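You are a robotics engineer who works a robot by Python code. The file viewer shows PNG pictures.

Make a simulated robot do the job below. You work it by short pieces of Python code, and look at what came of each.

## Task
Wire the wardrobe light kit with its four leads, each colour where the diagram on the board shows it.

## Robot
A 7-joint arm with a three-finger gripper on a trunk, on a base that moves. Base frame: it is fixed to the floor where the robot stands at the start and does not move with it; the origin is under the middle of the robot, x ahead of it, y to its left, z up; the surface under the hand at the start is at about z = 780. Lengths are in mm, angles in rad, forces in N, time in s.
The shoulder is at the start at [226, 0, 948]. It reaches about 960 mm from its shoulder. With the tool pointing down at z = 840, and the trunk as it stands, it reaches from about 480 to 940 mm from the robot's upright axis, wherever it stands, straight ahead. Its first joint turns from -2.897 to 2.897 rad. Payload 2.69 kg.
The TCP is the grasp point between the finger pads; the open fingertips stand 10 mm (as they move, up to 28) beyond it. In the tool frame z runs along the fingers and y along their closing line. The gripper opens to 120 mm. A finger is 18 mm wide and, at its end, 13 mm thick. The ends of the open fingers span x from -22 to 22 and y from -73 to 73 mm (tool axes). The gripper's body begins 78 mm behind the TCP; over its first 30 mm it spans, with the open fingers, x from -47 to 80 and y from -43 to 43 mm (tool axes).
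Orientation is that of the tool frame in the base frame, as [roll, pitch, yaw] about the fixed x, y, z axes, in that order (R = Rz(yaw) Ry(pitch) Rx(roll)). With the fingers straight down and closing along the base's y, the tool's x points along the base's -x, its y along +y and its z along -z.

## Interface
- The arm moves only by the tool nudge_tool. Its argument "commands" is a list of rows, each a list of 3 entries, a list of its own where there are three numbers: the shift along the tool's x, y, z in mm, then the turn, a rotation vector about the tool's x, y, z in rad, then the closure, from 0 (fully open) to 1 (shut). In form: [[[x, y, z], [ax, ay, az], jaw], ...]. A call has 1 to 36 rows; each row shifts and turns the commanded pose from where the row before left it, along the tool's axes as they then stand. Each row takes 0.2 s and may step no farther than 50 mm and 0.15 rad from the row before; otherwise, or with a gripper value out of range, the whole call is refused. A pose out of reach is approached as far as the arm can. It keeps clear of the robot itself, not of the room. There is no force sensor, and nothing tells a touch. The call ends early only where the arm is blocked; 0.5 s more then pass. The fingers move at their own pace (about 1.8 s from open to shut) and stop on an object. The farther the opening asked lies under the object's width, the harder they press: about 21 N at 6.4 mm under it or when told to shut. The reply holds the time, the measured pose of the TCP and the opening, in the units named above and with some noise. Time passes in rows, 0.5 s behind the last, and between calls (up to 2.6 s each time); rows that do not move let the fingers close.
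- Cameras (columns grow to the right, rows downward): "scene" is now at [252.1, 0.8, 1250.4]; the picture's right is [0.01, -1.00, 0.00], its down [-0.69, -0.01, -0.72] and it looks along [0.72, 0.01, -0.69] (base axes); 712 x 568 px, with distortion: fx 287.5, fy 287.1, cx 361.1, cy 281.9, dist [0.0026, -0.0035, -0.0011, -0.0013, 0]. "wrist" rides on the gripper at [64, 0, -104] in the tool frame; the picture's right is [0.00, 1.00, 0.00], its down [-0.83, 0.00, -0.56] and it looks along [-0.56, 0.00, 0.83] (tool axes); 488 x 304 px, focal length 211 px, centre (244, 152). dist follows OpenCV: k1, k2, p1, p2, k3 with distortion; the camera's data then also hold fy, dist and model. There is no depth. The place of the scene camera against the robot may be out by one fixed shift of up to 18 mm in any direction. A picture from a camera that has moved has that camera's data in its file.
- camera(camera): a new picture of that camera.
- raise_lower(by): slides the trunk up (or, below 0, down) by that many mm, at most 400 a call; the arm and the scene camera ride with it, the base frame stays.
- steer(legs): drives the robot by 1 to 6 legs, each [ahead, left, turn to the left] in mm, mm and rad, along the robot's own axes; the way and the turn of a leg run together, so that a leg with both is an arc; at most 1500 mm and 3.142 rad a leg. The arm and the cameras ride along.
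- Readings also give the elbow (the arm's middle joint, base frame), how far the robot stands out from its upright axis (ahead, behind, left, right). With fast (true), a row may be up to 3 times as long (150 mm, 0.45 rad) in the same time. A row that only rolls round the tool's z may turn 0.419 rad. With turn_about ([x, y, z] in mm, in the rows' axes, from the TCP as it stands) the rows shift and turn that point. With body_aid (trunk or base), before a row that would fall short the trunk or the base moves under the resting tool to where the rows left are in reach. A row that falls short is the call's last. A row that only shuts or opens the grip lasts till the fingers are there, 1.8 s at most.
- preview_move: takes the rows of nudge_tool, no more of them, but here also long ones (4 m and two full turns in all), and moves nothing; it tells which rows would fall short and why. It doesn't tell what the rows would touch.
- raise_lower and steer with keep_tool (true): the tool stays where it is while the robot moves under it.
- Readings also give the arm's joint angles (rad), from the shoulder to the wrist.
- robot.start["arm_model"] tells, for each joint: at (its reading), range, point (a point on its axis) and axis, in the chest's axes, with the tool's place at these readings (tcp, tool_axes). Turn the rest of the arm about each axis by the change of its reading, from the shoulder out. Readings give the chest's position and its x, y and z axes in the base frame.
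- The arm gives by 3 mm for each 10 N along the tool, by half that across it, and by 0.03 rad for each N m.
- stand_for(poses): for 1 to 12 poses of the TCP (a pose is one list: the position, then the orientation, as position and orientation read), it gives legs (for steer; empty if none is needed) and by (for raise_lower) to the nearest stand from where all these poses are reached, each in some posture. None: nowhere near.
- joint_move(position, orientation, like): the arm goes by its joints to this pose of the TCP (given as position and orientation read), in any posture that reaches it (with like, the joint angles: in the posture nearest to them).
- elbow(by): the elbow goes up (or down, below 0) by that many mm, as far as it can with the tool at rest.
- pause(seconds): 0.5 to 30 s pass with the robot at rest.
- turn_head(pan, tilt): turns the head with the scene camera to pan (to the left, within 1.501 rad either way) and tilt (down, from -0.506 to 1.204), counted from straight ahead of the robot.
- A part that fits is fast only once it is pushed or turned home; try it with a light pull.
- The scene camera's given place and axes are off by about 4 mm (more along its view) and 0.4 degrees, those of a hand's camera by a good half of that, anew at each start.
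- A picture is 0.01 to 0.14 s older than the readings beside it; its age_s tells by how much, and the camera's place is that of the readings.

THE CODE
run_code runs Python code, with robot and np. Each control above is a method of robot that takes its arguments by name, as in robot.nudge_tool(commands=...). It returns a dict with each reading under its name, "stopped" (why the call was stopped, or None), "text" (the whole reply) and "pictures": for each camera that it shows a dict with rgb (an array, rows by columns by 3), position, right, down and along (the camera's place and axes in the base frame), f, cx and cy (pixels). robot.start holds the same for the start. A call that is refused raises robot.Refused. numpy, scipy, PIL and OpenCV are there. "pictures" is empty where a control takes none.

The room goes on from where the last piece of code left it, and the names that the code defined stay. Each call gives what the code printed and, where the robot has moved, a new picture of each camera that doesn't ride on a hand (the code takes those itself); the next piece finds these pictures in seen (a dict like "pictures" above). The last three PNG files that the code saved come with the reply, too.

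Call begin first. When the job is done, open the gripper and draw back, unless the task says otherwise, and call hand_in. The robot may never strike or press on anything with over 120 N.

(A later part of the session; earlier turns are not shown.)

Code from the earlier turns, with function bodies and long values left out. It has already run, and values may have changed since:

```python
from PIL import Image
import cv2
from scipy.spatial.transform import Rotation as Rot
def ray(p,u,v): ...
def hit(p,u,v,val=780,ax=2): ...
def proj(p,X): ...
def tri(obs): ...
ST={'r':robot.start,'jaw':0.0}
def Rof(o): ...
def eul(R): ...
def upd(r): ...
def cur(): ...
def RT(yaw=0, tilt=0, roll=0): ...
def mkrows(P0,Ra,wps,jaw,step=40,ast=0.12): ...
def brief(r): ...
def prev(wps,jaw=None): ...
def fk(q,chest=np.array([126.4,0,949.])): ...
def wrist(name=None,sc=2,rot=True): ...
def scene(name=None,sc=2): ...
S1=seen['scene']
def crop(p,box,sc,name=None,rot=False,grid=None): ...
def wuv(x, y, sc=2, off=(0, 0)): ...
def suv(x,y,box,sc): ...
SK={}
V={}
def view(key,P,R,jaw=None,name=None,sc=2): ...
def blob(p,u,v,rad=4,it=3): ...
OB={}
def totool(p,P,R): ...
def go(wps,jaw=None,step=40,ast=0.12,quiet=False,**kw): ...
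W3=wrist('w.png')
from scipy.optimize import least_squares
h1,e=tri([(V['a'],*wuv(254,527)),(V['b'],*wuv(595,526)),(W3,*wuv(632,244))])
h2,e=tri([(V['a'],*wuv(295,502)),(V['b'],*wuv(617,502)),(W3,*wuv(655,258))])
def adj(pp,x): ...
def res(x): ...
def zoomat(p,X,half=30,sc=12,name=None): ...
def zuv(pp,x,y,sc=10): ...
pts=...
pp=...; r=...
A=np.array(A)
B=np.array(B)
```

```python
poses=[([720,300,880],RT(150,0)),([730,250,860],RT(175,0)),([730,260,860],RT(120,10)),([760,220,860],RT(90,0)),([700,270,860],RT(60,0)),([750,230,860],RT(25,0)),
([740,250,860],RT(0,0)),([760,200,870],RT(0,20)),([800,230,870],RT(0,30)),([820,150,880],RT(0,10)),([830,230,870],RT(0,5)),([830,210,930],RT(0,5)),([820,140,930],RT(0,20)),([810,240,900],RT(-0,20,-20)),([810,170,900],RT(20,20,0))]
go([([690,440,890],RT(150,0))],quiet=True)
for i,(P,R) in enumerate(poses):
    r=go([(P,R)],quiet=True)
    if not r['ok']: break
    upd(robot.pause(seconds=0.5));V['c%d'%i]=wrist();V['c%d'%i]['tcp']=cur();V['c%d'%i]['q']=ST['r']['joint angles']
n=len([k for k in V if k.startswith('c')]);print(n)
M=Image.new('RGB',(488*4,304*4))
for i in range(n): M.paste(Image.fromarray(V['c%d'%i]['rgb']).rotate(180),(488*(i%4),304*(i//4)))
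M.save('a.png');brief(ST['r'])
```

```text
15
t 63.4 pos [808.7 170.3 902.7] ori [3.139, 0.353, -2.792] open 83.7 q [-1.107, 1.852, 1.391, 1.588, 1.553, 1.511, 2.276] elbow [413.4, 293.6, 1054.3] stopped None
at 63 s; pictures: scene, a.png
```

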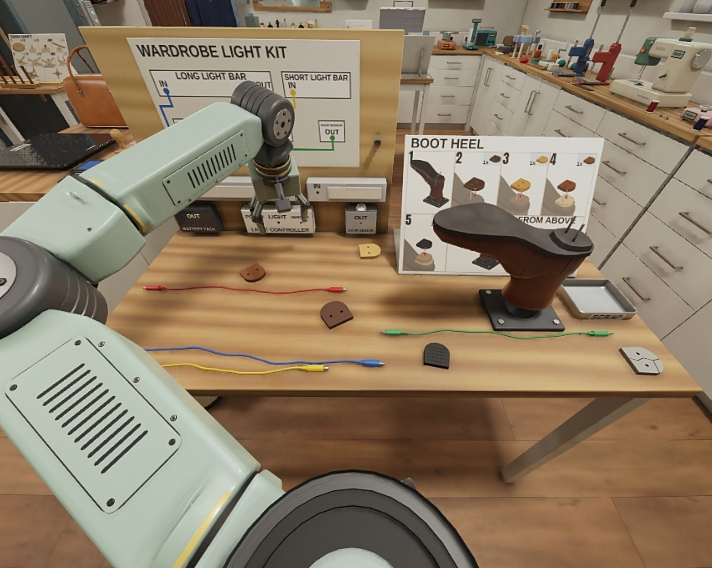

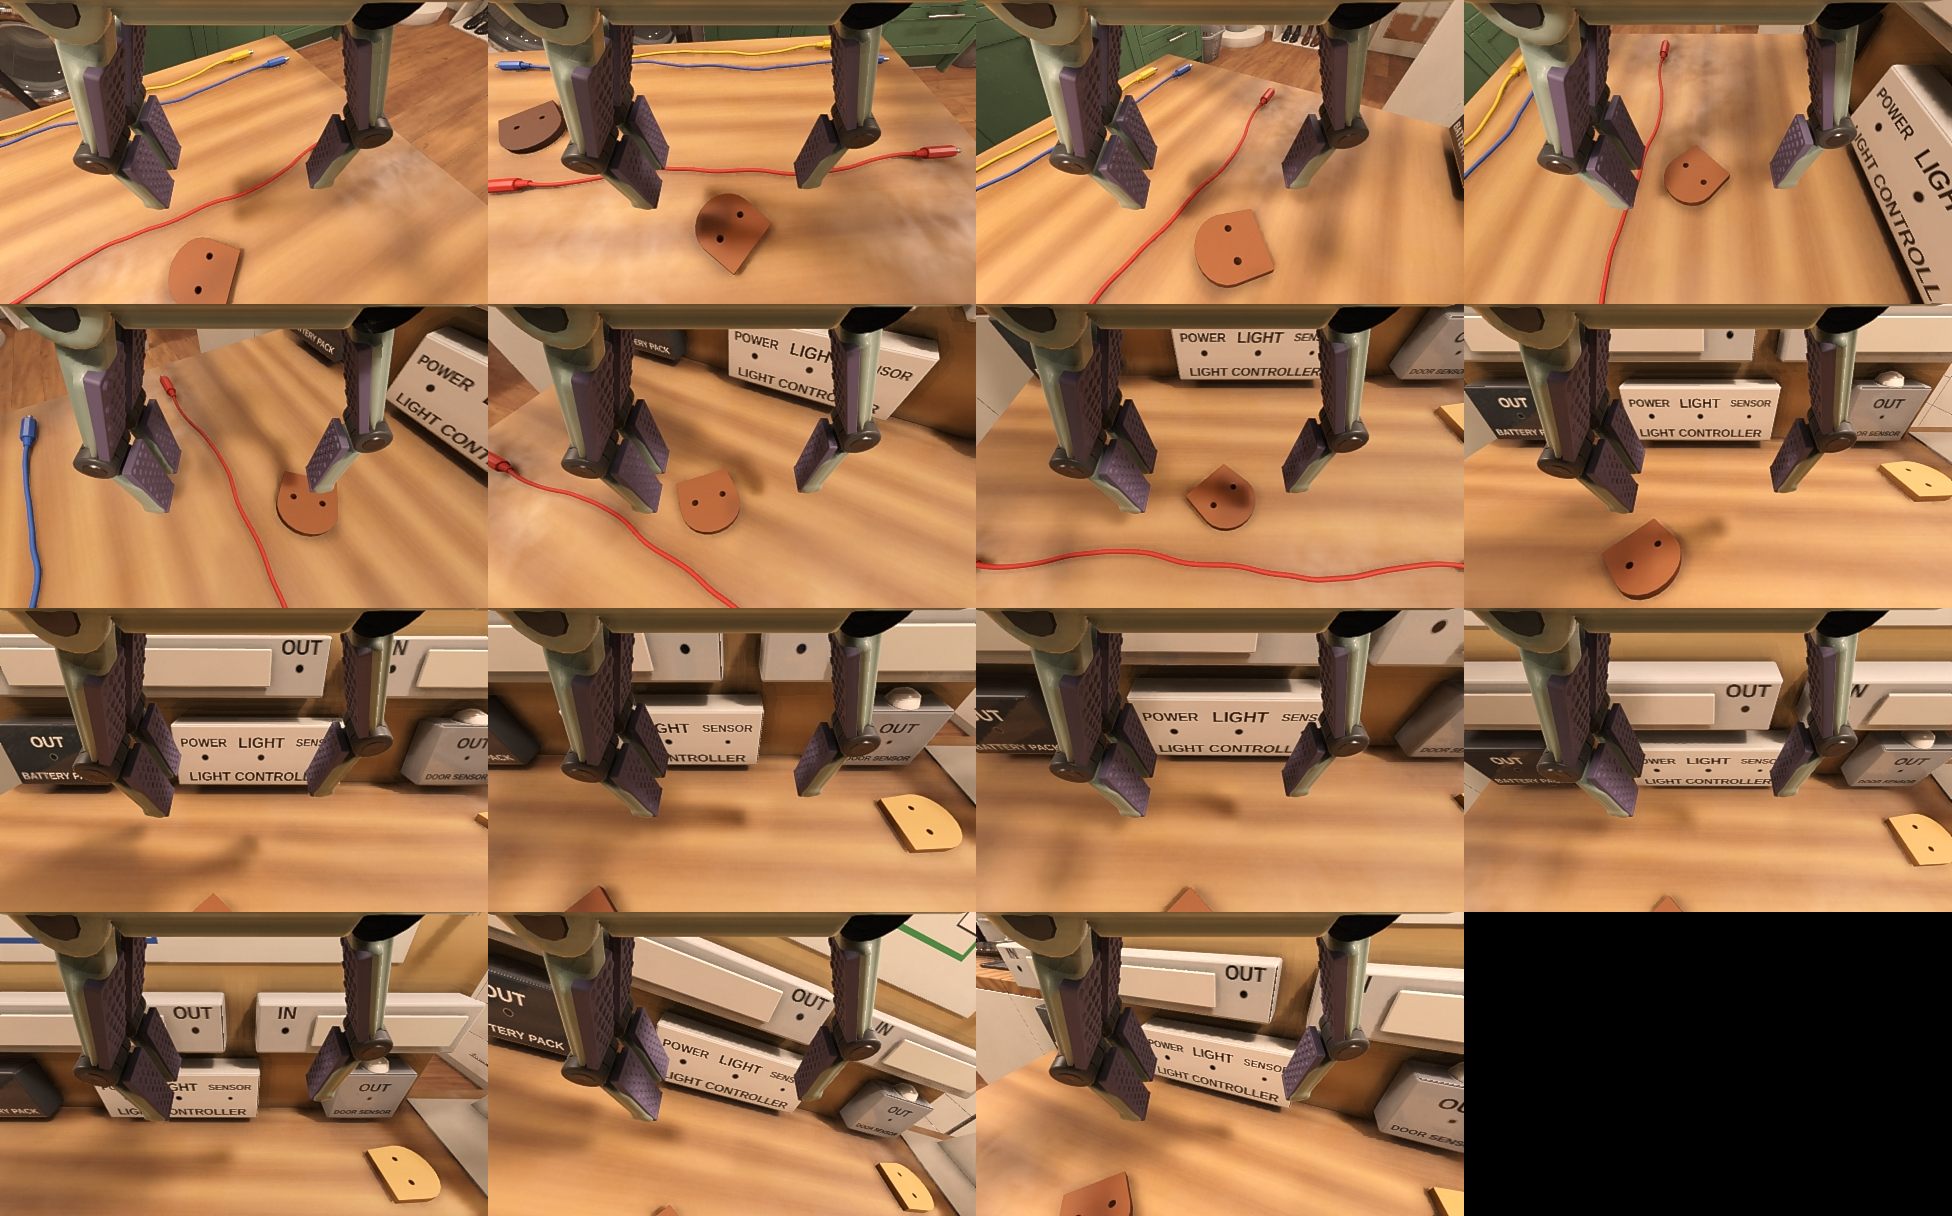

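```python
LM={k:v.copy() for k,v in SK.items()};LM['h1']=h1;LM['h2']=h2
vis={'c0':'h1 h2','c1':'h1 h2','c2':'h1 h2','c3':'h1 h2 pow light','c4':'h1 h2 pow','c5':'h1 h2 pow light','c6':'h1 h2 pow light sens','c7':'h1 h2 pow light sens Lout door','c8':'pow light Lout','c9':'light sens Lout Sin door','c10':'pow light Sin','c11':'pow light sens Lout door','c12':'Lout Sin light sens door','c13':'pow light sens Lout door','c14':'pow light sens Lout Lin',
'a':'Lout Sin pow light sens door h1 h2','b':'Lout pow light door Lin h1 h2','w2':'Lin Sin light sens door h1 h2'}
def findhole(pp,X,dia=5.8,search=4):
    u,v=proj(pp,X);dep=(X-pp['position'])@pp['along'];rpx=dia/2*pp['f']/dep
    g=cv2.GaussianBlur(pp['rgb'].astype(np.float32).mean(2),(0,0),max(0.8,rpx*0.5))
    u0,v0=int(round(u)),int(round(v));s=search
    w=g[max(0,v0-s):v0+s+1,max(0,u0-s):u0+s+1];j,i=np.unravel_index(w.argmin(),w.shape)
    return np.array(blob(pp,max(0,u0-s)+i,max(0,v0-s)+j,rad=rpx*1.25+1.0))
obs=[]
for k,l in vis.items():
    for n in l.split():
        obs.append((k,n,findhole(V[k],LM[n],dia=4 if n in('sens','door') else 5.5)))
names=[n for n in LM if n!='bat'];keys=list(vis)
def res(x,pv=True):
    out=[]
    L={n:x[7+3*i:10+3*i] for i,n in enumerate(names)};o=7+3*len(names)
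    C={}
    for j,k in enumerate(keys):
        C[k]=adjw(V[k],x[:7])
        if pv: C[k]=adj(C[k],x[o+6*j:o+6*j+6])
    for k,n,uv in obs: out.append((proj(C[k],L[n])-uv)/0.2)
    out.append(x[:3]/3);out.append(x[3:6]/0.01);out.append(x[6:7]/0.003)
    if pv:
        d=x[o:].reshape(-1,6);out.append((d[:,:3]/0.3).ravel());out.append((d[:,3:]/0.001).ravel())
    return np.concatenate(out)
def adjw(pp,x):
    q=dict(pp);Rc=np.stack([pp['right'],pp['down'],pp['along']],1)
    q['position']=np.array(pp['position'])+Rc@x[:3]
    q['right'],q['down'],q['along']=(Rc@Rot.from_rotvec(x[3:6]).as_matrix()).T
    q['f']=pp['f']*(1+x[6])
    return q
x0=np.r_[np.zeros(7),np.concatenate([LM[n] for n in names])]
sol=least_squares(lambda x:res(x,False),x0,loss='soft_l1');print(sol.x[:7]*[1,1,1,1e3,1e3,1e3,1e3])
e=sol.fun[:2*len(obs)].reshape(-1,2)*0.2;print('rms',np.sqrt((e**2).mean()))
for (k,n,uv),ee in zip(obs,e): print(k,n,ee.round(2),end='; ')
print()
for i,n in enumerate(names): print(n,sol.x[7+3*i:10+3*i])
sol2=least_squares(res,np.r_[sol.x,np.zeros(6*len(keys))],loss='soft_l1');print(sol2.x[:7]*[1,1,1,1e3,1e3,1e3,1e3])
e=sol2.fun[:2*len(obs)].reshape(-1,2)*0.2;print('rms',np.sqrt((e**2).mean()))
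for i,n in enumerate(names): print(n,sol2.x[7+3*i:10+3*i])
print(sol2.x[7+3*len(names):].reshape(-1,6)*[1,1,1,1e3,1e3,1e3])
```

```text
[-0.256 -1.218  5.431  3.654 -2.372  2.667 -1.783]
rms 0.6896824372897923
c0 h1 [ 0.06 -1.03]; c0 h2 [ 0.1  -1.24]; c1 h1 [-2.02  1.65]; c1 h2 [-2.15  1.44]; c2 h1 [-0.02 -0.03]; c2 h2 [-0.05 -0.11]; c3 h1 [-0.33  0.09]; c3 h2 [-0.24  0.14]; c3 pow [ 0.03 -0.24]; c3 light [ 0.09 -0.31]; c4 h1 [ 0.22 -0.6 ]; c4 h2 [ 0.25 -0.66]; c4 pow [ 0.27 -0.7 ]; c5 h1 [0.61 0.37]; c5 h2 [0.6  0.38]; c5 pow [0.21 0.99]; c5 light [0.1  0.68]; c6 h1 [-0.61  0.87]; c6 h2 [-0.5  0.9]; c6 pow [-0.19  0.01]; c6 light [ 0.21 -0.07]; c6 sens [ 0.43 -0.09]; c7 h1 [0.19 0.01]; c7 h2 [ 0.13 -0.01]; c7 pow [0.34 0.4 ]; c7 light [0.32 0.19]; c7 sens [0.22 0.07]; c7 Lout [0.25 0.05]; c7 door [0.33 0.14]; c8 pow [0.12 0.2 ]; c8 light [-0.01  0.11]; c8 Lout [-0.07  0.19]; c9 light [ 1.08 -0.14]; c9 sens [ 1.04 -0.2 ]; c9 Lout [ 1.24 -0.35]; c9 Sin [ 2.   -0.01]; c9 door [1.36 0.  ]; c10 pow [-1.19  0.01]; c10 light [-1.03 -0.16]; c10 Sin [-0.05 -0.99]; c11 pow [0.27 0.1 ]; c11 light [0.17 0.06]; c11 sens [-0.1  -0.08]; c11 Lout [0.07 0.01]; c11 door [-0.43 -0.12]; c12 Lout [-1.76  0.14]; c12 Sin [-1.33  0.44]; c12 light [-1.31  0.16]; c12 sens [-1.39  0.14]; c12 door [-1.45  0.23]; c13 pow [-0.1  -0.47]; c13 light [-0.05 -0.39]; c13 sens [-0.13 -0.44]; c13 Lout [ 0.03 -0.44]; c13 door [ 0.02 -0.01]; c14 pow [-0.15  0.77]; c14 light [-0.14  0.74]; c14 sens [-0.04  0.73]; c14 Lout [-0.33  0.31]; c14 Lin [0.02 0.06]; a Lout [-0.05 -0.05]; a Sin [0.07 0.23]; a pow [ 0.08 -0.  ]; a light [-0.04 -0.09]; a sens [-0.11  0.02]; a door [-0.23  0.03]; a h1 [-0.13 -0.73]; a h2 [ 0.06 -0.68]; b Lout [ 0.02 -0.18]; b pow [ 0.05 -0.13]; b light [ 0.07 -0.17]; b door [-0.03 -0.17];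 b Lin [ 0.01 -0.44]; b h1 [-0.33 -0.63]; b h2 [-0.33 -0.56]; w2 Lin [-0.04  0.2 ]; w2 Sin [-0.04  0.55]; w2 light [-0.04  0.5 ]; w2 sens [-0.22  0.36]; w2 door [ 0.58 -4.83]; w2 h1 [-0.14  0.12]; w2 h2 [-0.27  0.13]; 
Lout [898.158 180.089 913.265]
Sin [898.051 100.167 913.541]
pow [897.593 268.225 828.446]
light [897.787 210.132 828.173]
sens [897.376 151.871 828.253]
door [897.09   -5.497 828.335]
Lin [897.844 460.531 913.124]
h1 [741.549 256.47  787.291]
h2 [758.392 239.365 787.193]
[-0.958 -1.103  5.069  1.951 -0.681  3.656 -1.791]
rms 0.41177947002345106
Lout [897.611 179.919 914.15 ]
Sin [897.232  99.89  914.194]
pow [897.42  267.983 829.244]
light [897.334 209.978 829.208]
sens [897.175 151.885 829.115]
door [896.984  -5.324 828.813]
Lin [897.931 460.239 914.603]
h1 [741.886 256.467 788.022]
h2 [758.671 239.386 787.983]
[[ 0.731 -0.6   -0.004  1.326  0.245  0.006]
 [-0.426  1.189  0.111 -0.7   -0.551 -0.211]
 [ 0.023 -0.121 -0.037  0.216  0.05   0.047]
 [ 0.095  0.071 -0.211 -0.061 -0.099  0.491]
 [-0.227 -0.134 -0.146  0.503  0.128  0.499]
 [-0.097  0.532  0.623 -0.715  0.403  0.49 ]
 [ 1.269 -0.063 -0.61   0.404  0.225 -0.678]
 [ 0.249  0.387  0.108 -0.406  0.517  0.315]
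 [-0.03   0.105  0.309 -0.47   0.186 -0.196]
 [-0.002  1.145 -0.108  0.25   1.213 -0.498]
 [ 0.06  -0.664 -0.31   0.078 -0.237  1.134]
 [-0.341  0.272  0.229  0.186 -0.268  0.108]
 [ 0.016 -0.978  0.092 -0.15  -1.04  -0.162]
 [-0.13  -0.293 -0.19   0.544 -0.069 -0.504]
 [ 0.479  0.258  0.118 -1.127  0.215 -0.342]
 [-0.261 -0.064 -0.022  0.211 -0.081 -0.632]
 [-0.174 -0.099 -0.036  0.421 -0.183  0.068]
 [ 0.039 -0.179  0.081 -0.541 -0.606  0.317]]
at 63 s; pictures: none, as the robot has not moved
```

```python
WC=sol2.x[:7].copy()
for i,n in enumerate(names): LM[n]=sol2.x[7+3*i:10+3*i].copy()
LM['bat']=hit(adjw(V['b'],WC),*OB['bat'][1][1:],897.5,0)
print(LM['bat'])
r=go([([720,200,960],RT(0,20)),([620,230,1020],RT(0,30))],jaw=0.7)
q=np.array(ST['r']['joint angles']);ch=np.array(ST['r']['chest position'])
print(fk(q,ch)[0],fk(q,ch)[2][5])
qf=q.copy();qf[4]-=np.pi;qf[5]*=-1;qf[6]-=np.pi
print(qf,fk(qf,ch)[0],fk(qf,ch)[1])
for s_ in np.linspace(0,1,9):
    qq=q+(qf-q)*s_;print(fk(qq,ch)[0])
qq=q.copy();qq[5]=0;print(fk(qq,ch)[0])
```

```text
[897.5   425.053 829.453]
t 65.2 pos [ 621.2  230.1 1018.6] ori [-3.136, 0.525, -3.139] open 35.2 q [-1.686, 1.768, 0.918, 1.986, 1.314, 1.58, 2.709] elbow [212.4, 349.4, 1036.2] stopped None
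[ 620.17   229.423 1018.322] [ 501.717  230.024 1221.747]
[-1.686  1.768  0.918  1.986 -1.828 -1.58  -0.433] [ 620.045  229.371 1018.234] [[-0.864 -0.     0.503]
 [-0.002  1.    -0.003]
 [-0.503 -0.003 -0.864]]
[ 620.17   229.423 1018.322]
[ 643.428  115.897 1072.355]
[ 648.48    52.605 1172.629]
[ 658.568   62.971 1275.742]
[ 685.314  131.669 1331.436]
[ 719.171  215.082 1310.592]
[ 734.087  267.499 1221.838]
[ 703.807  267.552 1107.037]
[ 620.045  229.371 1018.234]
[ 685.35   131.778 1331.473]
at 65 s; pictures: scene
```

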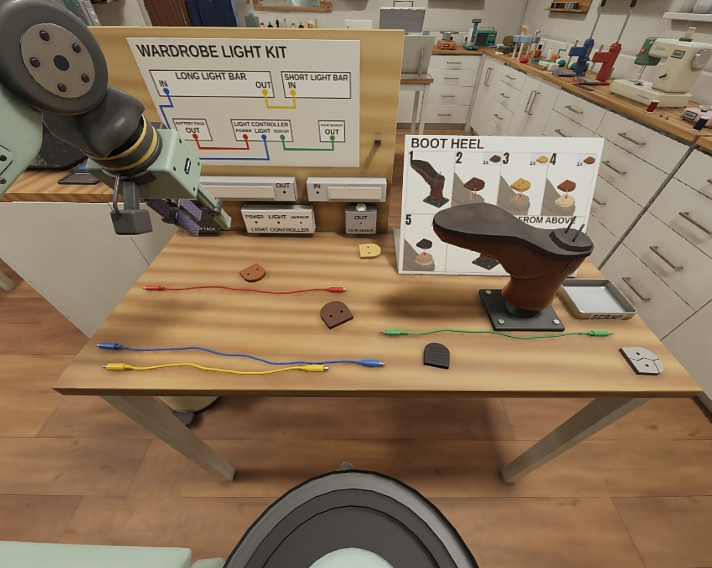

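```python
def jm(qq):
    P,R,_=fk(qq,np.array(ST['r']['chest position']))
    r=upd(robot.joint_move(position=[float(a) for a in P],orientation=[float(a) for a in eul(R)],like=[float(a) for a in qq]));brief(r);return r
for s_ in [0.2,0.4,0.6,0.8,1.0]:
    try: r=jm(q+(qf-q)*s_)
    except robot.Refused as e:
        print('refused',s_,e);break
print(r['text'])
```

```text
refused 0.2 it found no way there; nothing moved
t: 65.2
position: [621.2, 230.1, 1018.6]
orientation: [-3.136, 0.525, -3.139]
opening: 35.2
joint angles: [-1.686, 1.768, 0.918, 1.986, 1.314, 1.58, 2.709]
elbow: [212.4, 349.4, 1036.2]
joints allow a turn about the tool's z of: [0.349, -1.92]
trunk travel left (down, up): [-525.0, 88.0]
robot x, y, heading: [0.8, 2.4, 0.003]
stands out: [654.0, 306.0, 421.0, 306.0]
chest position: [125.4, -0.5, 947.6]
chest axes: [[1.0, -0.0001, -0.0002], [0.0001, 1.0, 0.0], [0.0002, 0.0, 1.0]]
head pan, tilt: [0.009, 0.764]
at 65 s; pictures: scene
```

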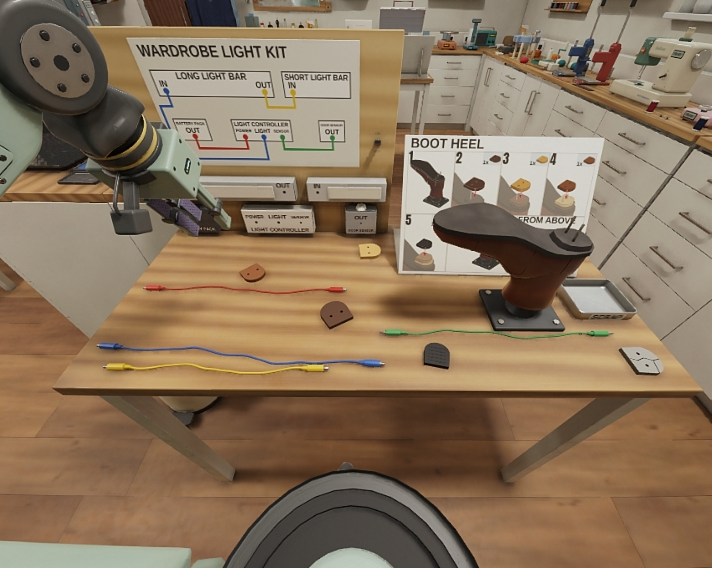

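```python
r=go([([700,250,980],RT(0,40))],jaw=0.7)
q=np.array(ST['r']['joint angles']);ch=np.array(ST['r']['chest position'])
qf=q.copy();qf[4]-=np.pi;qf[5]*=-1;qf[6]-=np.pi
for s_ in np.linspace(0,1,9):
    qq=q+(qf-q)*s_;print(fk(qq,ch)[0])
```

```text
t 66.2 pos [698.7 249.  980. ] ori [3.135, 0.693, -3.139] open 35.2 q [-1.604, 1.67, 1.049, 1.957, 1.552, 1.375, 2.724] elbow [244.4, 359.4, 1004.6] stopped None
[698.712 248.948 981.703]
[ 714.744  144.837 1031.552]
[ 716.23    87.946 1120.082]
[ 721.657   95.464 1210.653]
[ 740.424  154.54  1262.069]
[ 766.445  229.663 1249.153]
[ 780.765  281.335 1175.538]
[ 761.922  286.302 1072.067]
[698.603 248.898 981.595]
at 66 s; pictures: scene
```

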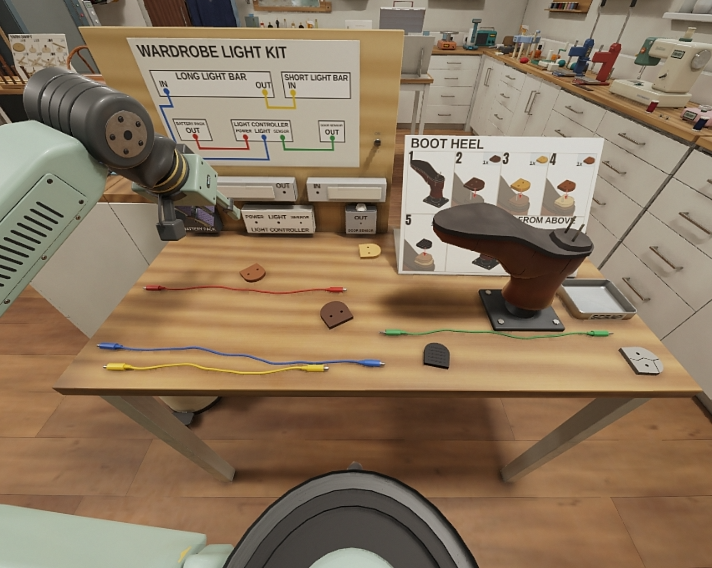

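```python
for s_ in [0.2,0.4,0.6,0.8,1.0]:
    try: r=jm(q+(qf-q)*s_)
    except robot.Refused as e:
        print('refused',s_,e);break
print(r['text'])
```

```text
t 68.0 pos [ 715.5  101.7 1083.1] ori [-1.93, 0.189, -2.346] open 35.2 q [-1.691, 1.836, 1.157, 1.962, 0.667, 0.691, 2.276] elbow [217.2, 343.4, 1058.0] stopped None
t 69.4 pos [ 724.2  105.2 1225.2] ori [-1.116, -0.937, -2.629] open 35.2 q [-1.625, 1.705, 1.068, 1.951, 0.157, 0.278, 1.58] elbow [238.6, 354.9, 1014.0] stopped None
t 71.0 pos [ 762.6  218.7 1258.6] ori [1.052, -0.624, 1.745] open 35.2 q [-1.602, 1.676, 1.042, 1.948, -0.358, -0.274, 0.859] elbow [244.7, 356.1, 998.1] stopped None
t 72.6 pos [ 778.5  290.2 1130.8] ori [1.706, 0.544, 1.826] open 35.2 q [-1.728, 1.925, 1.215, 1.963, -0.949, -0.595, -0.054] elbow [205.1, 332.0, 1081.1] stopped None
t 74.3 pos [698.1 247.9 978.5] ori [3.137, 0.696, -3.14] open 35.2 q [-1.705, 1.871, 1.176, 1.96, -1.747, -1.152, -0.396] elbow [210.7, 341.8, 1059.8] stopped None
t: 74.3
position: [698.1, 247.9, 978.5]
orientation: [3.137, 0.696, -3.14]
opening: 35.2
joint angles: [-1.705, 1.871, 1.176, 1.96, -1.747, -1.152, -0.396]
elbow: [210.7, 341.8, 1059.8]
trunk travel left (down, up): [-521.0, 92.0]
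robot x, y, heading: [0.8, 2.4, 0.003]
stands out: [735.0, 306.0, 413.0, 306.0]
chest position: [126.4, -0.6, 943.0]
chest axes: [[1.0, 0.0, 0.0001], [0.0, 1.0, 0.0], [-0.0001, 0.0, 1.0]]
head pan, tilt: [0.009, 0.764]
at 74 s; pictures: scene
```

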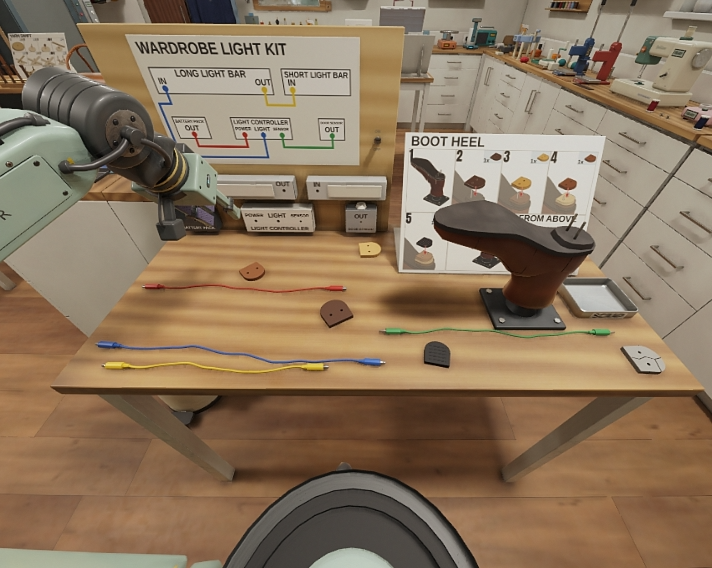

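```python
S_ref=seen['scene']
r=upd(robot.turn_head(pan=1.45,tilt=1.0))
pp=scene('a.png',1)
r=upd(robot.turn_head(pan=0.0,tilt=0.764))
```

```text
at 78 s; pictures: scene, a.png
```

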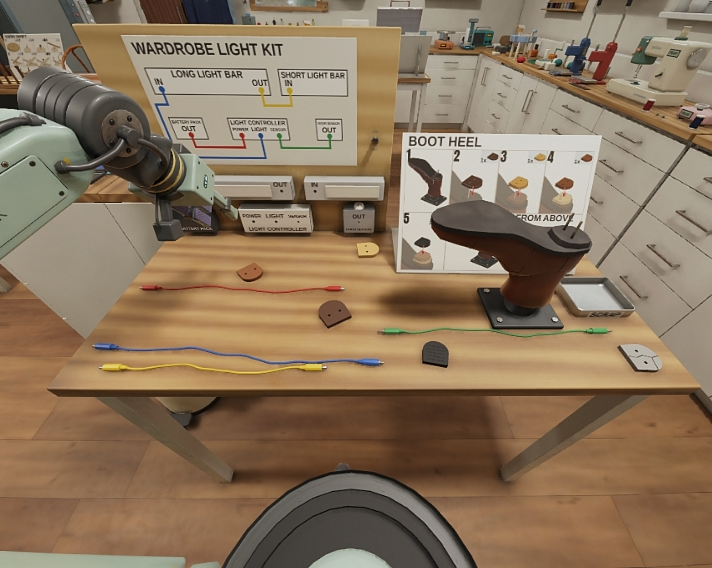

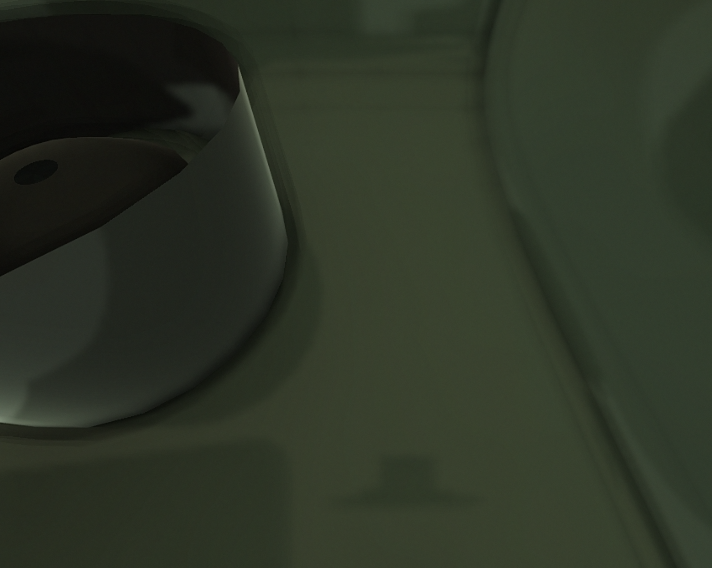

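```python
for a in [(0,570),(100,395),(225,180),(160,510),(260,510)]: print(hit(W3,*wuv(*a),0))
for a in [(0,440),(180,170)]: print(hit(V['r1'],*wuv(*a),0))
for a in [(232,480),(505,482),(190,415)]: print(hit(S1,*a,0))
Image.fromarray(V['c1']['rgb']).rotate(180).resize((976,608)).save('a.png')
Image.fromarray(V['r4']['rgb']).rotate(180).resize((976,608)).save('b.png')
```

```text
[-454.388   22.       0.   ]
[-441.161  421.9      0.   ]
[-404.184 1289.509    0.   ]
[-156.124  140.933    0.   ]
[ 77.416 141.421   0.   ]
[-418.884  600.802    0.   ]
[-393.304 1536.63     0.   ]
[502.968 473.823   0.   ]
[ 503.897 -522.092    0.   ]
[732.874 728.24    0.   ]
at 78 s; pictures: a.png, b.png
```

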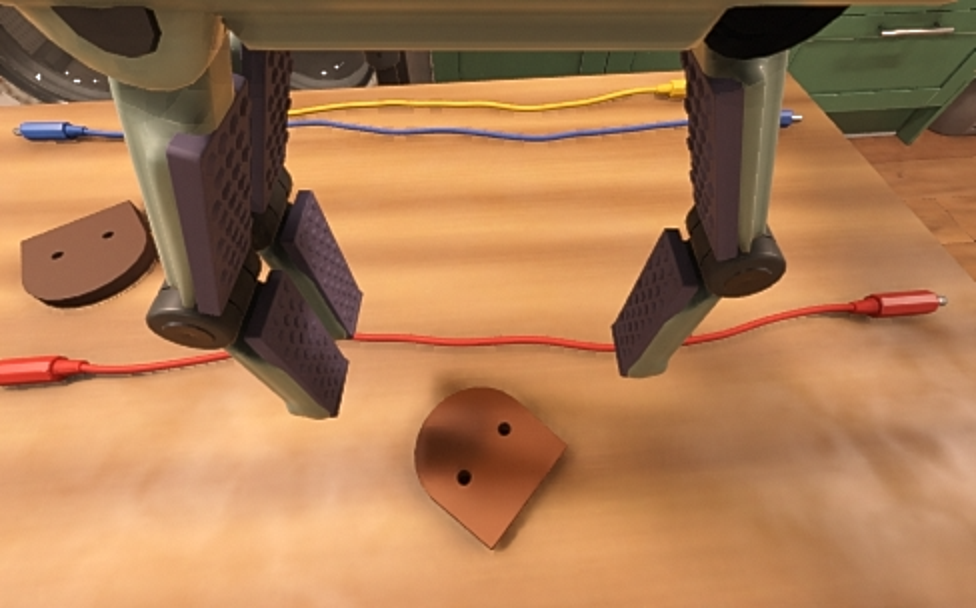

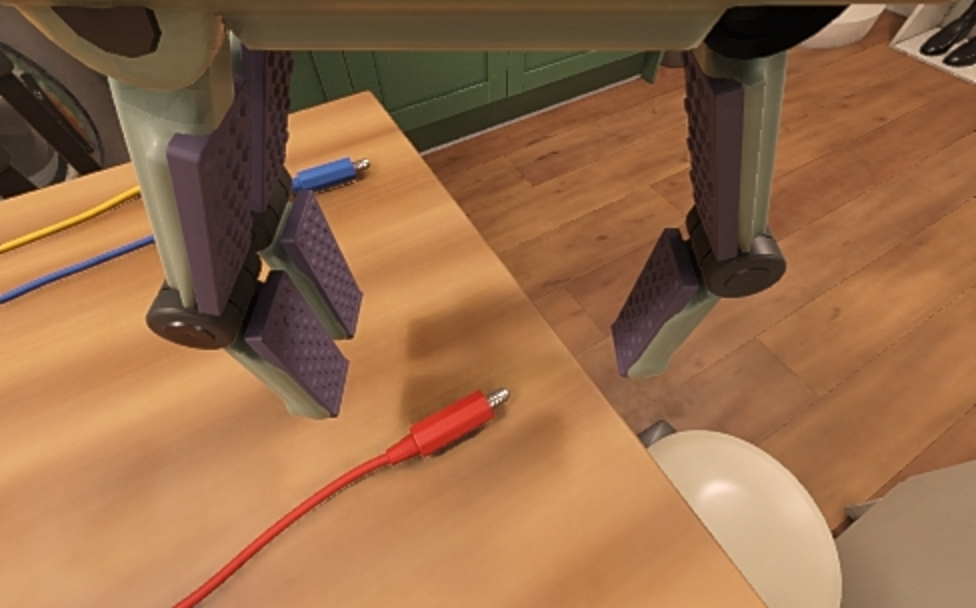

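```python
r=go([([660,200,960],RT(0,20))])
r=upd(robot.raise_lower(by=55));brief(r)
r=upd(robot.steer(legs=[[50,220,0]]));print(r['text'])
for n in ['bat','pow','light','sens','door','Lin','Lout','Sin']:
    print(n,end=' ');prev([([780,LM[n][1],950],RT(0,4)),(LM[n]+[-22,0,20],RT(0,4))])
```

```text
t 79.3 pos [659.3 202.2 959.6] ori [-3.142, 0.351, 3.139] open 35.2 q [-1.564, 1.897, 1.148, 1.922, -1.878, -1.515, -0.471] elbow [261.3, 337.5, 1073.1] stopped None
t 80.5 pos [ 659.1  201.5 1013.8] ori [-3.138, 0.349, 3.141] open 35.2 q [-1.564, 1.895, 1.145, 1.922, -1.878, -1.518, -0.473] elbow [257.6, 336.7, 1128.2] stopped None
t: 83.0
position: [710.0, 420.8, 1013.9]
orientation: [-3.137, 0.352, 3.14]
opening: 35.2
joint angles: [-1.562, 1.895, 1.145, 1.92, -1.878, -1.518, -0.471]
elbow: [310.9, 555.8, 1127.4]
trunk travel left (down, up): [-575.0, 38.0]
robot x, y, heading: [50.6, 219.5, -0.002]
stands out: [690.0, 306.0, 410.0, 306.0]
chest position: [176.0, 219.7, 997.2]
chest axes: [[1.0, -0.0001, 0.0002], [0.0001, 1.0, 0.0003], [-0.0002, -0.0003, 1.0]]
head pan, tilt: [0.002, 0.764]
bat every row is in reach
pow every row is in reach
light every row is in reach
sens every row is in reach
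door every row is in reach
Lin every row is in reach
Lout every row is in reach
Sin every row is in reach
at 83 s; pictures: scene
```

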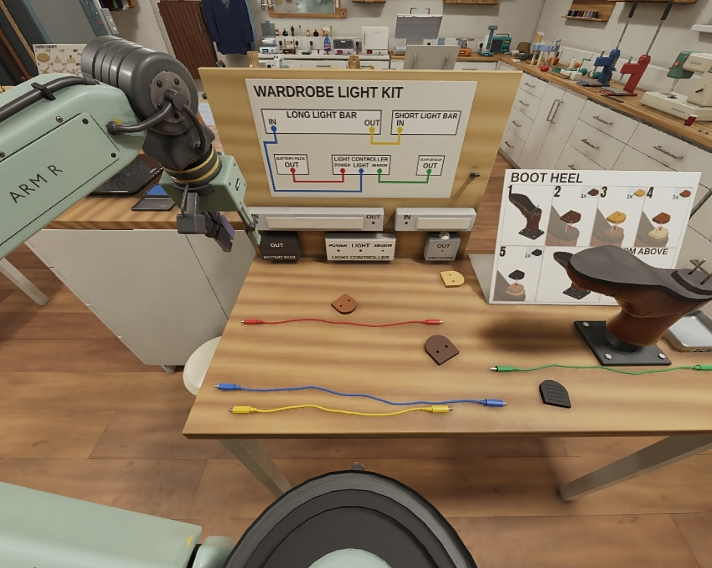

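```python
def W(name=None,sc=2,wait=0.5):
    if wait: upd(robot.pause(seconds=wait))
    pp=adjw(wrist(name,sc),WC);pp['tcp']=cur();return pp
from scipy.optimize import minimize
DIM={'red':dict(L=28.5,r=5.7,pin=9.5,pr=2.75),'blue':dict(L=28.5,r=5.7,pin=9.5,pr=2.75),'yellow':dict(L=28.5,r=5.7,pin=9.5,pr=2.75),'green':dict(L=28.5,r=5.7,pin=14,pr=1.75)}
def ring(c,d,r,n=24):
    a=np.cross(d,[0.13,0.21,1.]);a/=np.linalg.norm(a);b=np.cross(d,a);t=np.linspace(0,2*np.pi,n,endpoint=False)
    return c+r*(np.outer(np.cos(t),a)+np.outer(np.sin(t),b))
def parts(S,d,D):
    body=np.r_[ring(S,d,D['r']),ring(S-d*D['L'],d,D['r'])]
    rel=np.r_[ring(S-d*D['L'],d,D['r']*0.68),ring(S-d*(D['L']+12),d,D['r']*0.42)]
    pr=D['pr']
    pin=np.concatenate([ring(S,d,pr)]+[ring(S+d*(D['pin']-pr+pr*np.sin(a)),d,pr*np.cos(a)) for a in np.linspace(0,1.5,5)])
    return body,rel,pin
def hull(uv): return cv2.convexHull(uv.astype(np.float32))[:,0]
def dirv(yaw,pitch=0): 
    y,p_=np.radians(yaw),np.radians(pitch);return np.array([np.cos(y)*np.cos(p_),np.sin(y)*np.cos(p_),np.sin(p_)])
def overlay(pp,centre,polys=(),pts=(),half=45,sc=10,name=None,rot=True):
    H,Wd=pp['rgb'].shape[:2]
    f=(lambda uv:np.array([Wd-1,H-1])-uv) if rot else (lambda uv:uv)
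    c=np.round(f(proj(pp,centre))).astype(int);box=(c[0]-half,c[1]-half,c[0]+half,c[1]+half)
    im=np.array(crop(pp,box,sc,rot=rot))
    g=lambda uv:((f(uv)-box[:2]+0.5)*sc-0.5)
    for X in polys: cv2.polylines(im,[np.round(g(hull(proj(pp,X)))*16).astype(np.int32)],True,(0,255,255),1,cv2.LINE_AA,4)
    for X in pts:
        a=np.round(g(proj(pp,X))).astype(int);cv2.drawMarker(im,(int(a[0]),int(a[1])),(255,0,255),cv2.MARKER_CROSS,14,1)
    pp['box']=box
    im=Image.fromarray(im)
    if name: im.save(name)
    return im
def cscore(rgb,col):
    x=rgb.astype(float)+1;R,G,B=x[...,0],x[...,1],x[...,2]
    if col=='red': s=(0.52-G/R)/0.2+0.5-0.2; s=np.where(R>70,s,0)
    if col=='blue': s=((B-R)/(B+R)+0.02)/0.6+0.5
    if col=='green': s=((G-R)/(G+R)-0.06)/0.4+0.5
    if col=='yellow': s=((G-B)/(G+B)-0.47)/0.35+0.5
    return np.clip(s,0,1)
def sdf(h,P):
    e=np.roll(h,-1,0)-h;n=np.stack([e[:,1],-e[:,0]],1);ln=np.linalg.norm(n,axis=1);k=ln>1e-4;n=n[k]/ln[k,None];h=h[k]
    if ((h.mean(0)-h)*n).sum(1).mean()>0:n=-n
    return (P@n.T-(h*n).sum(1)).max(1)
def fitplug(pps,col,mk,x0,prior=None,iters=2):
    # mk(x)->(S,d,D)
    x=np.array(x0,float)
    for it in range(iters+1):
        data=[]
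        for pp in pps:
            S,d,D=mk(x);body,rel,pin=parts(S,d,D)
            H,Wd=pp['rgb'].shape[:2];uv=proj(pp,body);m=14 if it==0 else 4
            lo=np.maximum(uv.min(0).astype(int)-m-2,0);hi=np.minimum(uv.max(0).astype(int)+m+2,[Wd-1,H-1])
            yy,xx=np.mgrid[lo[1]:hi[1]+1,lo[0]:hi[0]+1];P=np.stack([xx.ravel(),yy.ravel()],1).astype(float)
            k=sdf(hull(uv),P)<m;P=P[k];s=cscore(pp['rgb'],col)
            if it==0: s=cv2.GaussianBlur(s,(0,0),2.5)
            data.append((pp,P,s[P[:,1].astype(int),P[:,0].astype(int)]))
        wd=7 if it==0 else 1.5
        def res(x):
            S,d,D=mk(x);body,rel,pin=parts(S,d,D);out=[]
            for pp,P,s in data:
                dd=np.minimum(sdf(hull(proj(pp,body)),P),sdf(hull(proj(pp,rel)),P))
                out.append(1/(1+np.exp(np.clip(dd*4/wd,-30,30)))-s)
            if prior is not None: out.append(prior(x))
            return np.concatenate(out)
        so=least_squares(res,x,diff_step=None,jac=lambda x:np.stack([(res(x+0.03*e)-res(x-0.03*e))/0.06 for e in np.eye(len(x))],1));x=so.x
    return x,np.sqrt((so.fun**2).mean())
pr_=[adjw(V[k],WC) for k in ['r2','r3','r4']]
mk=lambda x:(x[:3],dirv(x[3],x[4]),dict(L=x[5],r=x[6],pin=9.5,pr=2.75))
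x,e=fitplug(pr_,'red',mk,[696.8,467.6,785,90,0,28.5,5.7]);print(x,e)
for pp in pr_:
    mk1=lambda y:(np.r_[y[:2],x[2]],dirv(y[2]),dict(L=y[3],r=y[4],pin=9.5,pr=2.75))
    print(fitplug([pp],'red',mk1,[x[0],x[1],x[3],x[5],x[6]]))
r=go([([700,200,930],RT(-30,4)),([694,70,850],RT(-90,4))],jaw=0.78)
Wa=W('a.png')
overlay(Wa,[694,50,785.5],parts(np.array([694,36,785.5]),dirv(-90),DIM['red']),name='b.png');
```

```text
[697.433 467.309 785.257  89.94   -1.713  27.617   5.889] 0.12971288906136394
(array([697.751, 466.69 ,  89.669,  27.322,   5.815]), np.float64(0.07930431009976727))
(array([697.517, 468.038,  89.723,  27.99 ,   5.837]), np.float64(0.07989016043883194))
(array([697.071, 467.574,  89.728,  27.583,   6.134]), np.float64(0.09080645875727675))
t 86.4 pos [694.6  71.5 848.3] ori [-3.138, 0.071, 1.574] open 26.6 q [-0.71, 1.714, 1.431, 2.0, -1.782, -1.569, 0.26] elbow [567.7, 430.0, 1053.5] stopped None
at 87 s; pictures: scene, a.png, b.png
```

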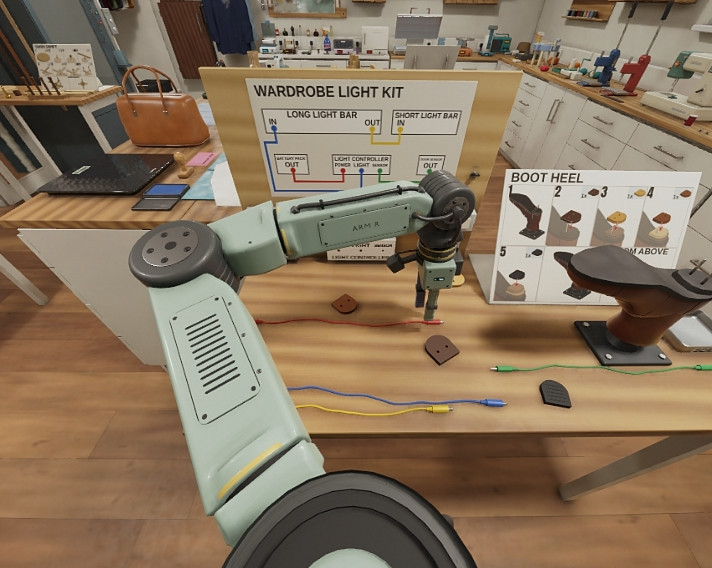

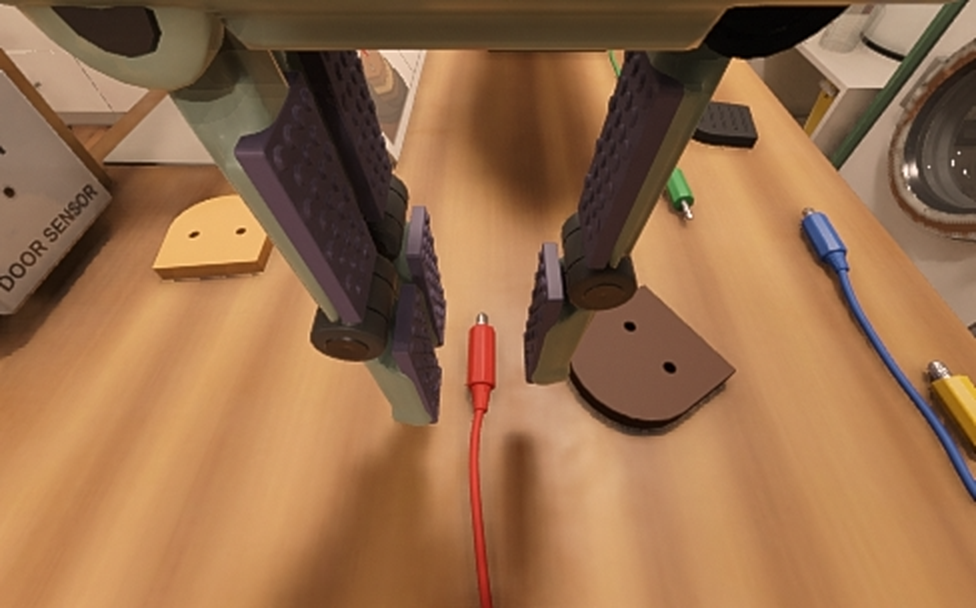

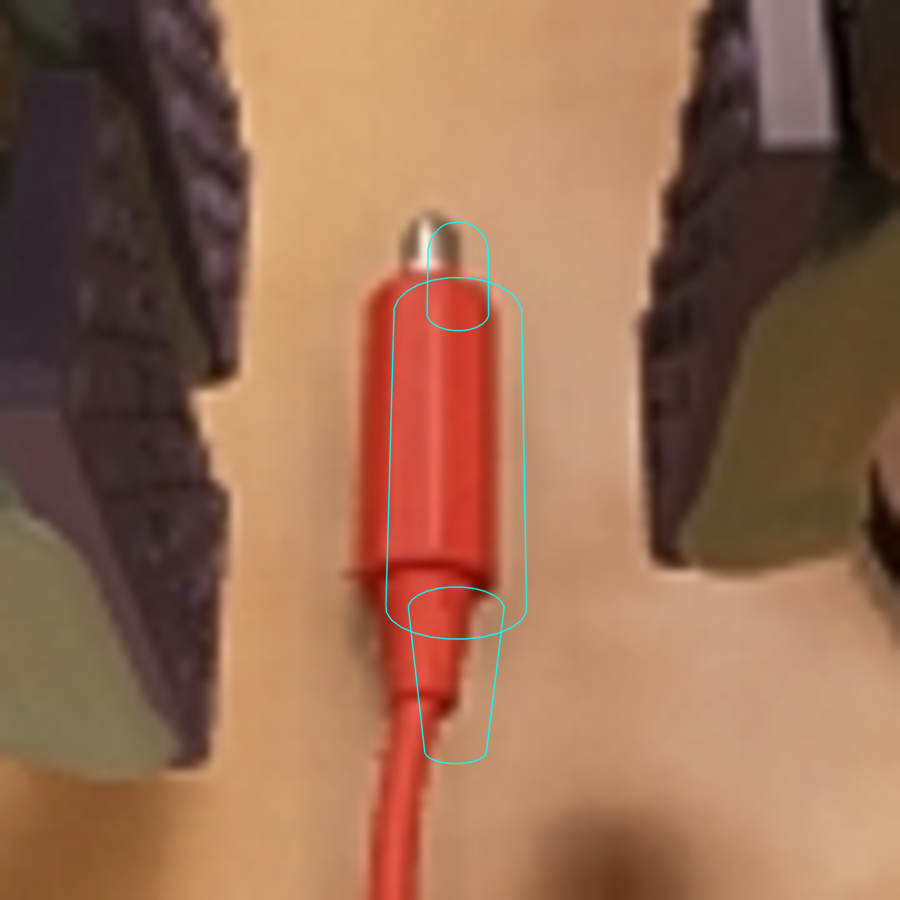

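```python
DIM['red']=dict(L=27.7,r=5.85,pin=9.5,pr=2.75)
ZP=785.3
def fit_table(pp,col,S0_,yaw,z=None,name=None,free=False):
    z=ZP if z is None else z
    D=DIM[col]
    if free:
        mk=lambda y:(np.r_[y[:2],z],dirv(y[2]),dict(D,L=y[3],r=y[4]));x0=[S0_[0],S0_[1],yaw,D['L'],D['r']]
    else:
        mk=lambda y:(np.r_[y[:2],z],dirv(y[2]),D);x0=[S0_[0],S0_[1],yaw]
    x,e=fitplug([pp],col,mk,x0);S,d,D=mk(x)
    P,R=pp['tcp'];print('fit',x,'rms %.3f'%e,'shoulder in tool',R.T@(S-P),'dir',R.T@d)
    if name: overlay(pp,S-d*12,parts(S,d,D),name=name)
    return S,x[2]
TILT=4
def grasp_pose(S,yaw,z,fwd=23.5,tilt=None):
    P=S-dirv(yaw)*fwd;P[2]=z;return P,RT(yaw,TILT if tilt is None else tilt)
S,yaw=fit_table(Wa,'red',[696,35],-90,free=True)
r=go([grasp_pose(S,yaw,820)],step=15)
Wb=W();S,yaw=fit_table(Wb,'red',S,yaw,free=True,name='a.png')
```

```text
fit [696.363  35.609 -90.32   26.843   5.695] rms 0.095 shoulder in tool [-31.485   1.818  65.45 ] dir [-0.998 -0.009  0.067]
t 87.9 pos [695.4  57.5 818.9] ori [-3.14, 0.068, 1.565] open 26.6 q [-0.674, 1.679, 1.494, 2.002, -1.719, -1.529, 0.243] elbow [576.8, 419.4, 1044.1] stopped None
fit [696.737  34.839 -90.791  27.043   5.778] rms 0.112 shoulder in tool [-20.044   1.243  35.187] dir [-0.998 -0.01   0.07 ]
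at 88 s; pictures: scene, a.png
```

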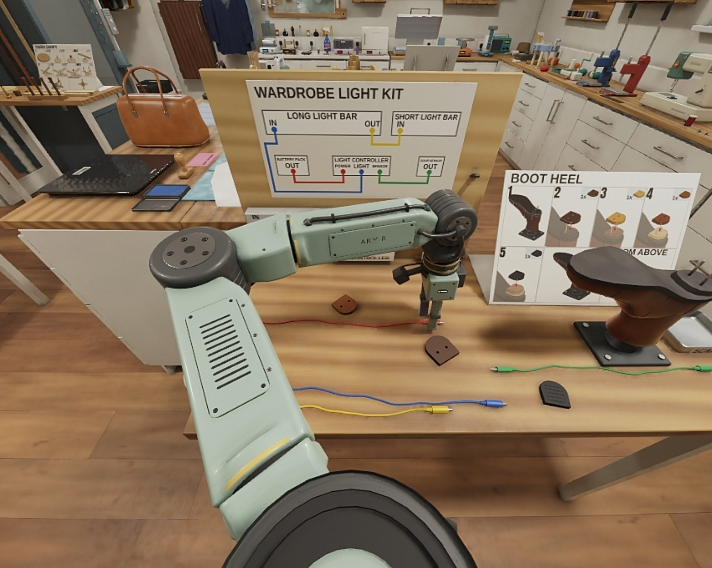

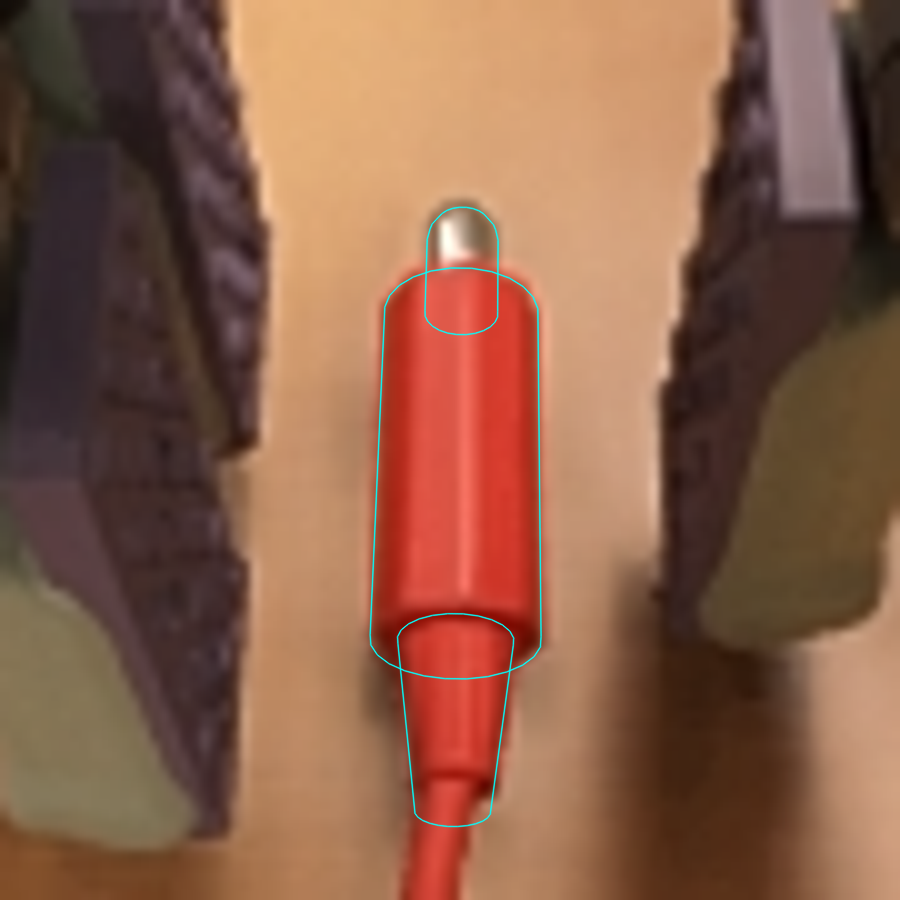

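```python
def rel(dP,jaw=None,n=1,drot=None,**kw):
    if jaw is not None: ST['jaw']=jaw
    P,R=cur();d=R.T@np.array(dP,float)/n
    rv=np.zeros(3) if drot is None else R.T@np.array(drot,float)/n
    rows=[]
    for i in range(n):
        rows.append([[float(a) for a in d],[float(a) for a in rv],float(ST['jaw'])]);d=Rot.from_rotvec(rv).as_matrix().T@d
    r=upd(robot.nudge_tool(commands=rows,**kw))
    if r['stopped'] or 'short' in r['text']: print('!!!',r['text'])
    return r
def campt(pp,X): 
    X=np.array(X)-pp['position'];return np.array([X@pp['right'],X@pp['down'],X@pp['along']])
rel([0,0.5,-6],n=2);zc=-6
for i in range(7):
    pp=W();S_,y_=fit_table(pp,'red',S,yaw)
    print('   cmd',zc,'tcp',cur()[0],'cam',pp['position'],'uv',proj(pp,S_),proj(pp,S_-28*dirv(y_)))
    if i<6: rel([0,0,-1.2]);zc-=1.2
overlay(pp,S_-dirv(y_)*12,parts(S_,dirv(y_),DIM['red']),name='a.png');
```

```text
fit [696.062  34.312 -90.699] rms 0.116 shoulder in tool [-23.924   1.404  29.218] dir [-0.998 -0.007  0.069]
   cmd -6 tcp [694.8  60.2 812.8] cam [694.629 127.867 908.121] uv [246.564 150.606] [247.245 116.365]
fit [697.747  35.961 -90.726] rms 0.124 shoulder in tool [-22.353   3.981  29.309] dir [-0.998 -0.008  0.069]
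   cmd -7.2 tcp [693.9  60.3 813. ] cam [696.136 128.566 905.82 ] uv [246.637 151.431] [247.334 116.691]
fit [697.055  36.047 -90.637] rms 0.117 shoulder in tool [-22.252   2.088  28.2  ] dir [-0.998 -0.006  0.069]
   cmd -8.4 tcp [695.1  60.2 811.9] cam [695.53  129.071 905.618] uv [246.67 152.35] [247.358 117.723]
fit [696.345  35.197 -90.862] rms 0.123 shoulder in tool [-22.281   1.476  27.1  ] dir [-0.998 -0.01   0.069]
   cmd -9.6 tcp [695.   59.3 810.8] cam [694.93  128.772 904.718] uv [246.661 153.657] [247.409 119.105]
fit [696.887  36.201 -90.733] rms 0.127 shoulder in tool [-22.343   1.987  26.104] dir [-0.998 -0.008  0.069]
   cmd -10.799999999999999 tcp [695.   60.3 809.8] cam [695.044 128.976 903.113] uv [246.672 154.421] [247.428 119.484]
fit [696.923  36.312 -90.764] rms 0.123 shoulder in tool [-22.239   1.997  25.998] dir [-0.998 -0.009  0.069]
   cmd -11.999999999999998 tcp [695.   60.3 809.7] cam [694.95  128.979 903.111] uv [246.654 154.437] [247.427 119.47 ]
fit [695.914  34.712 -90.799] rms 0.113 shoulder in tool [-23.872   0.969  25.986] dir [-0.998 -0.008  0.068]
   cmd -13.199999999999998 tcp [695.   60.3 809.6] cam [693.855 128.379 904.209] uv [246.627 154.515] [247.35  119.949]
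at 95 s; pictures: scene, a.png
```

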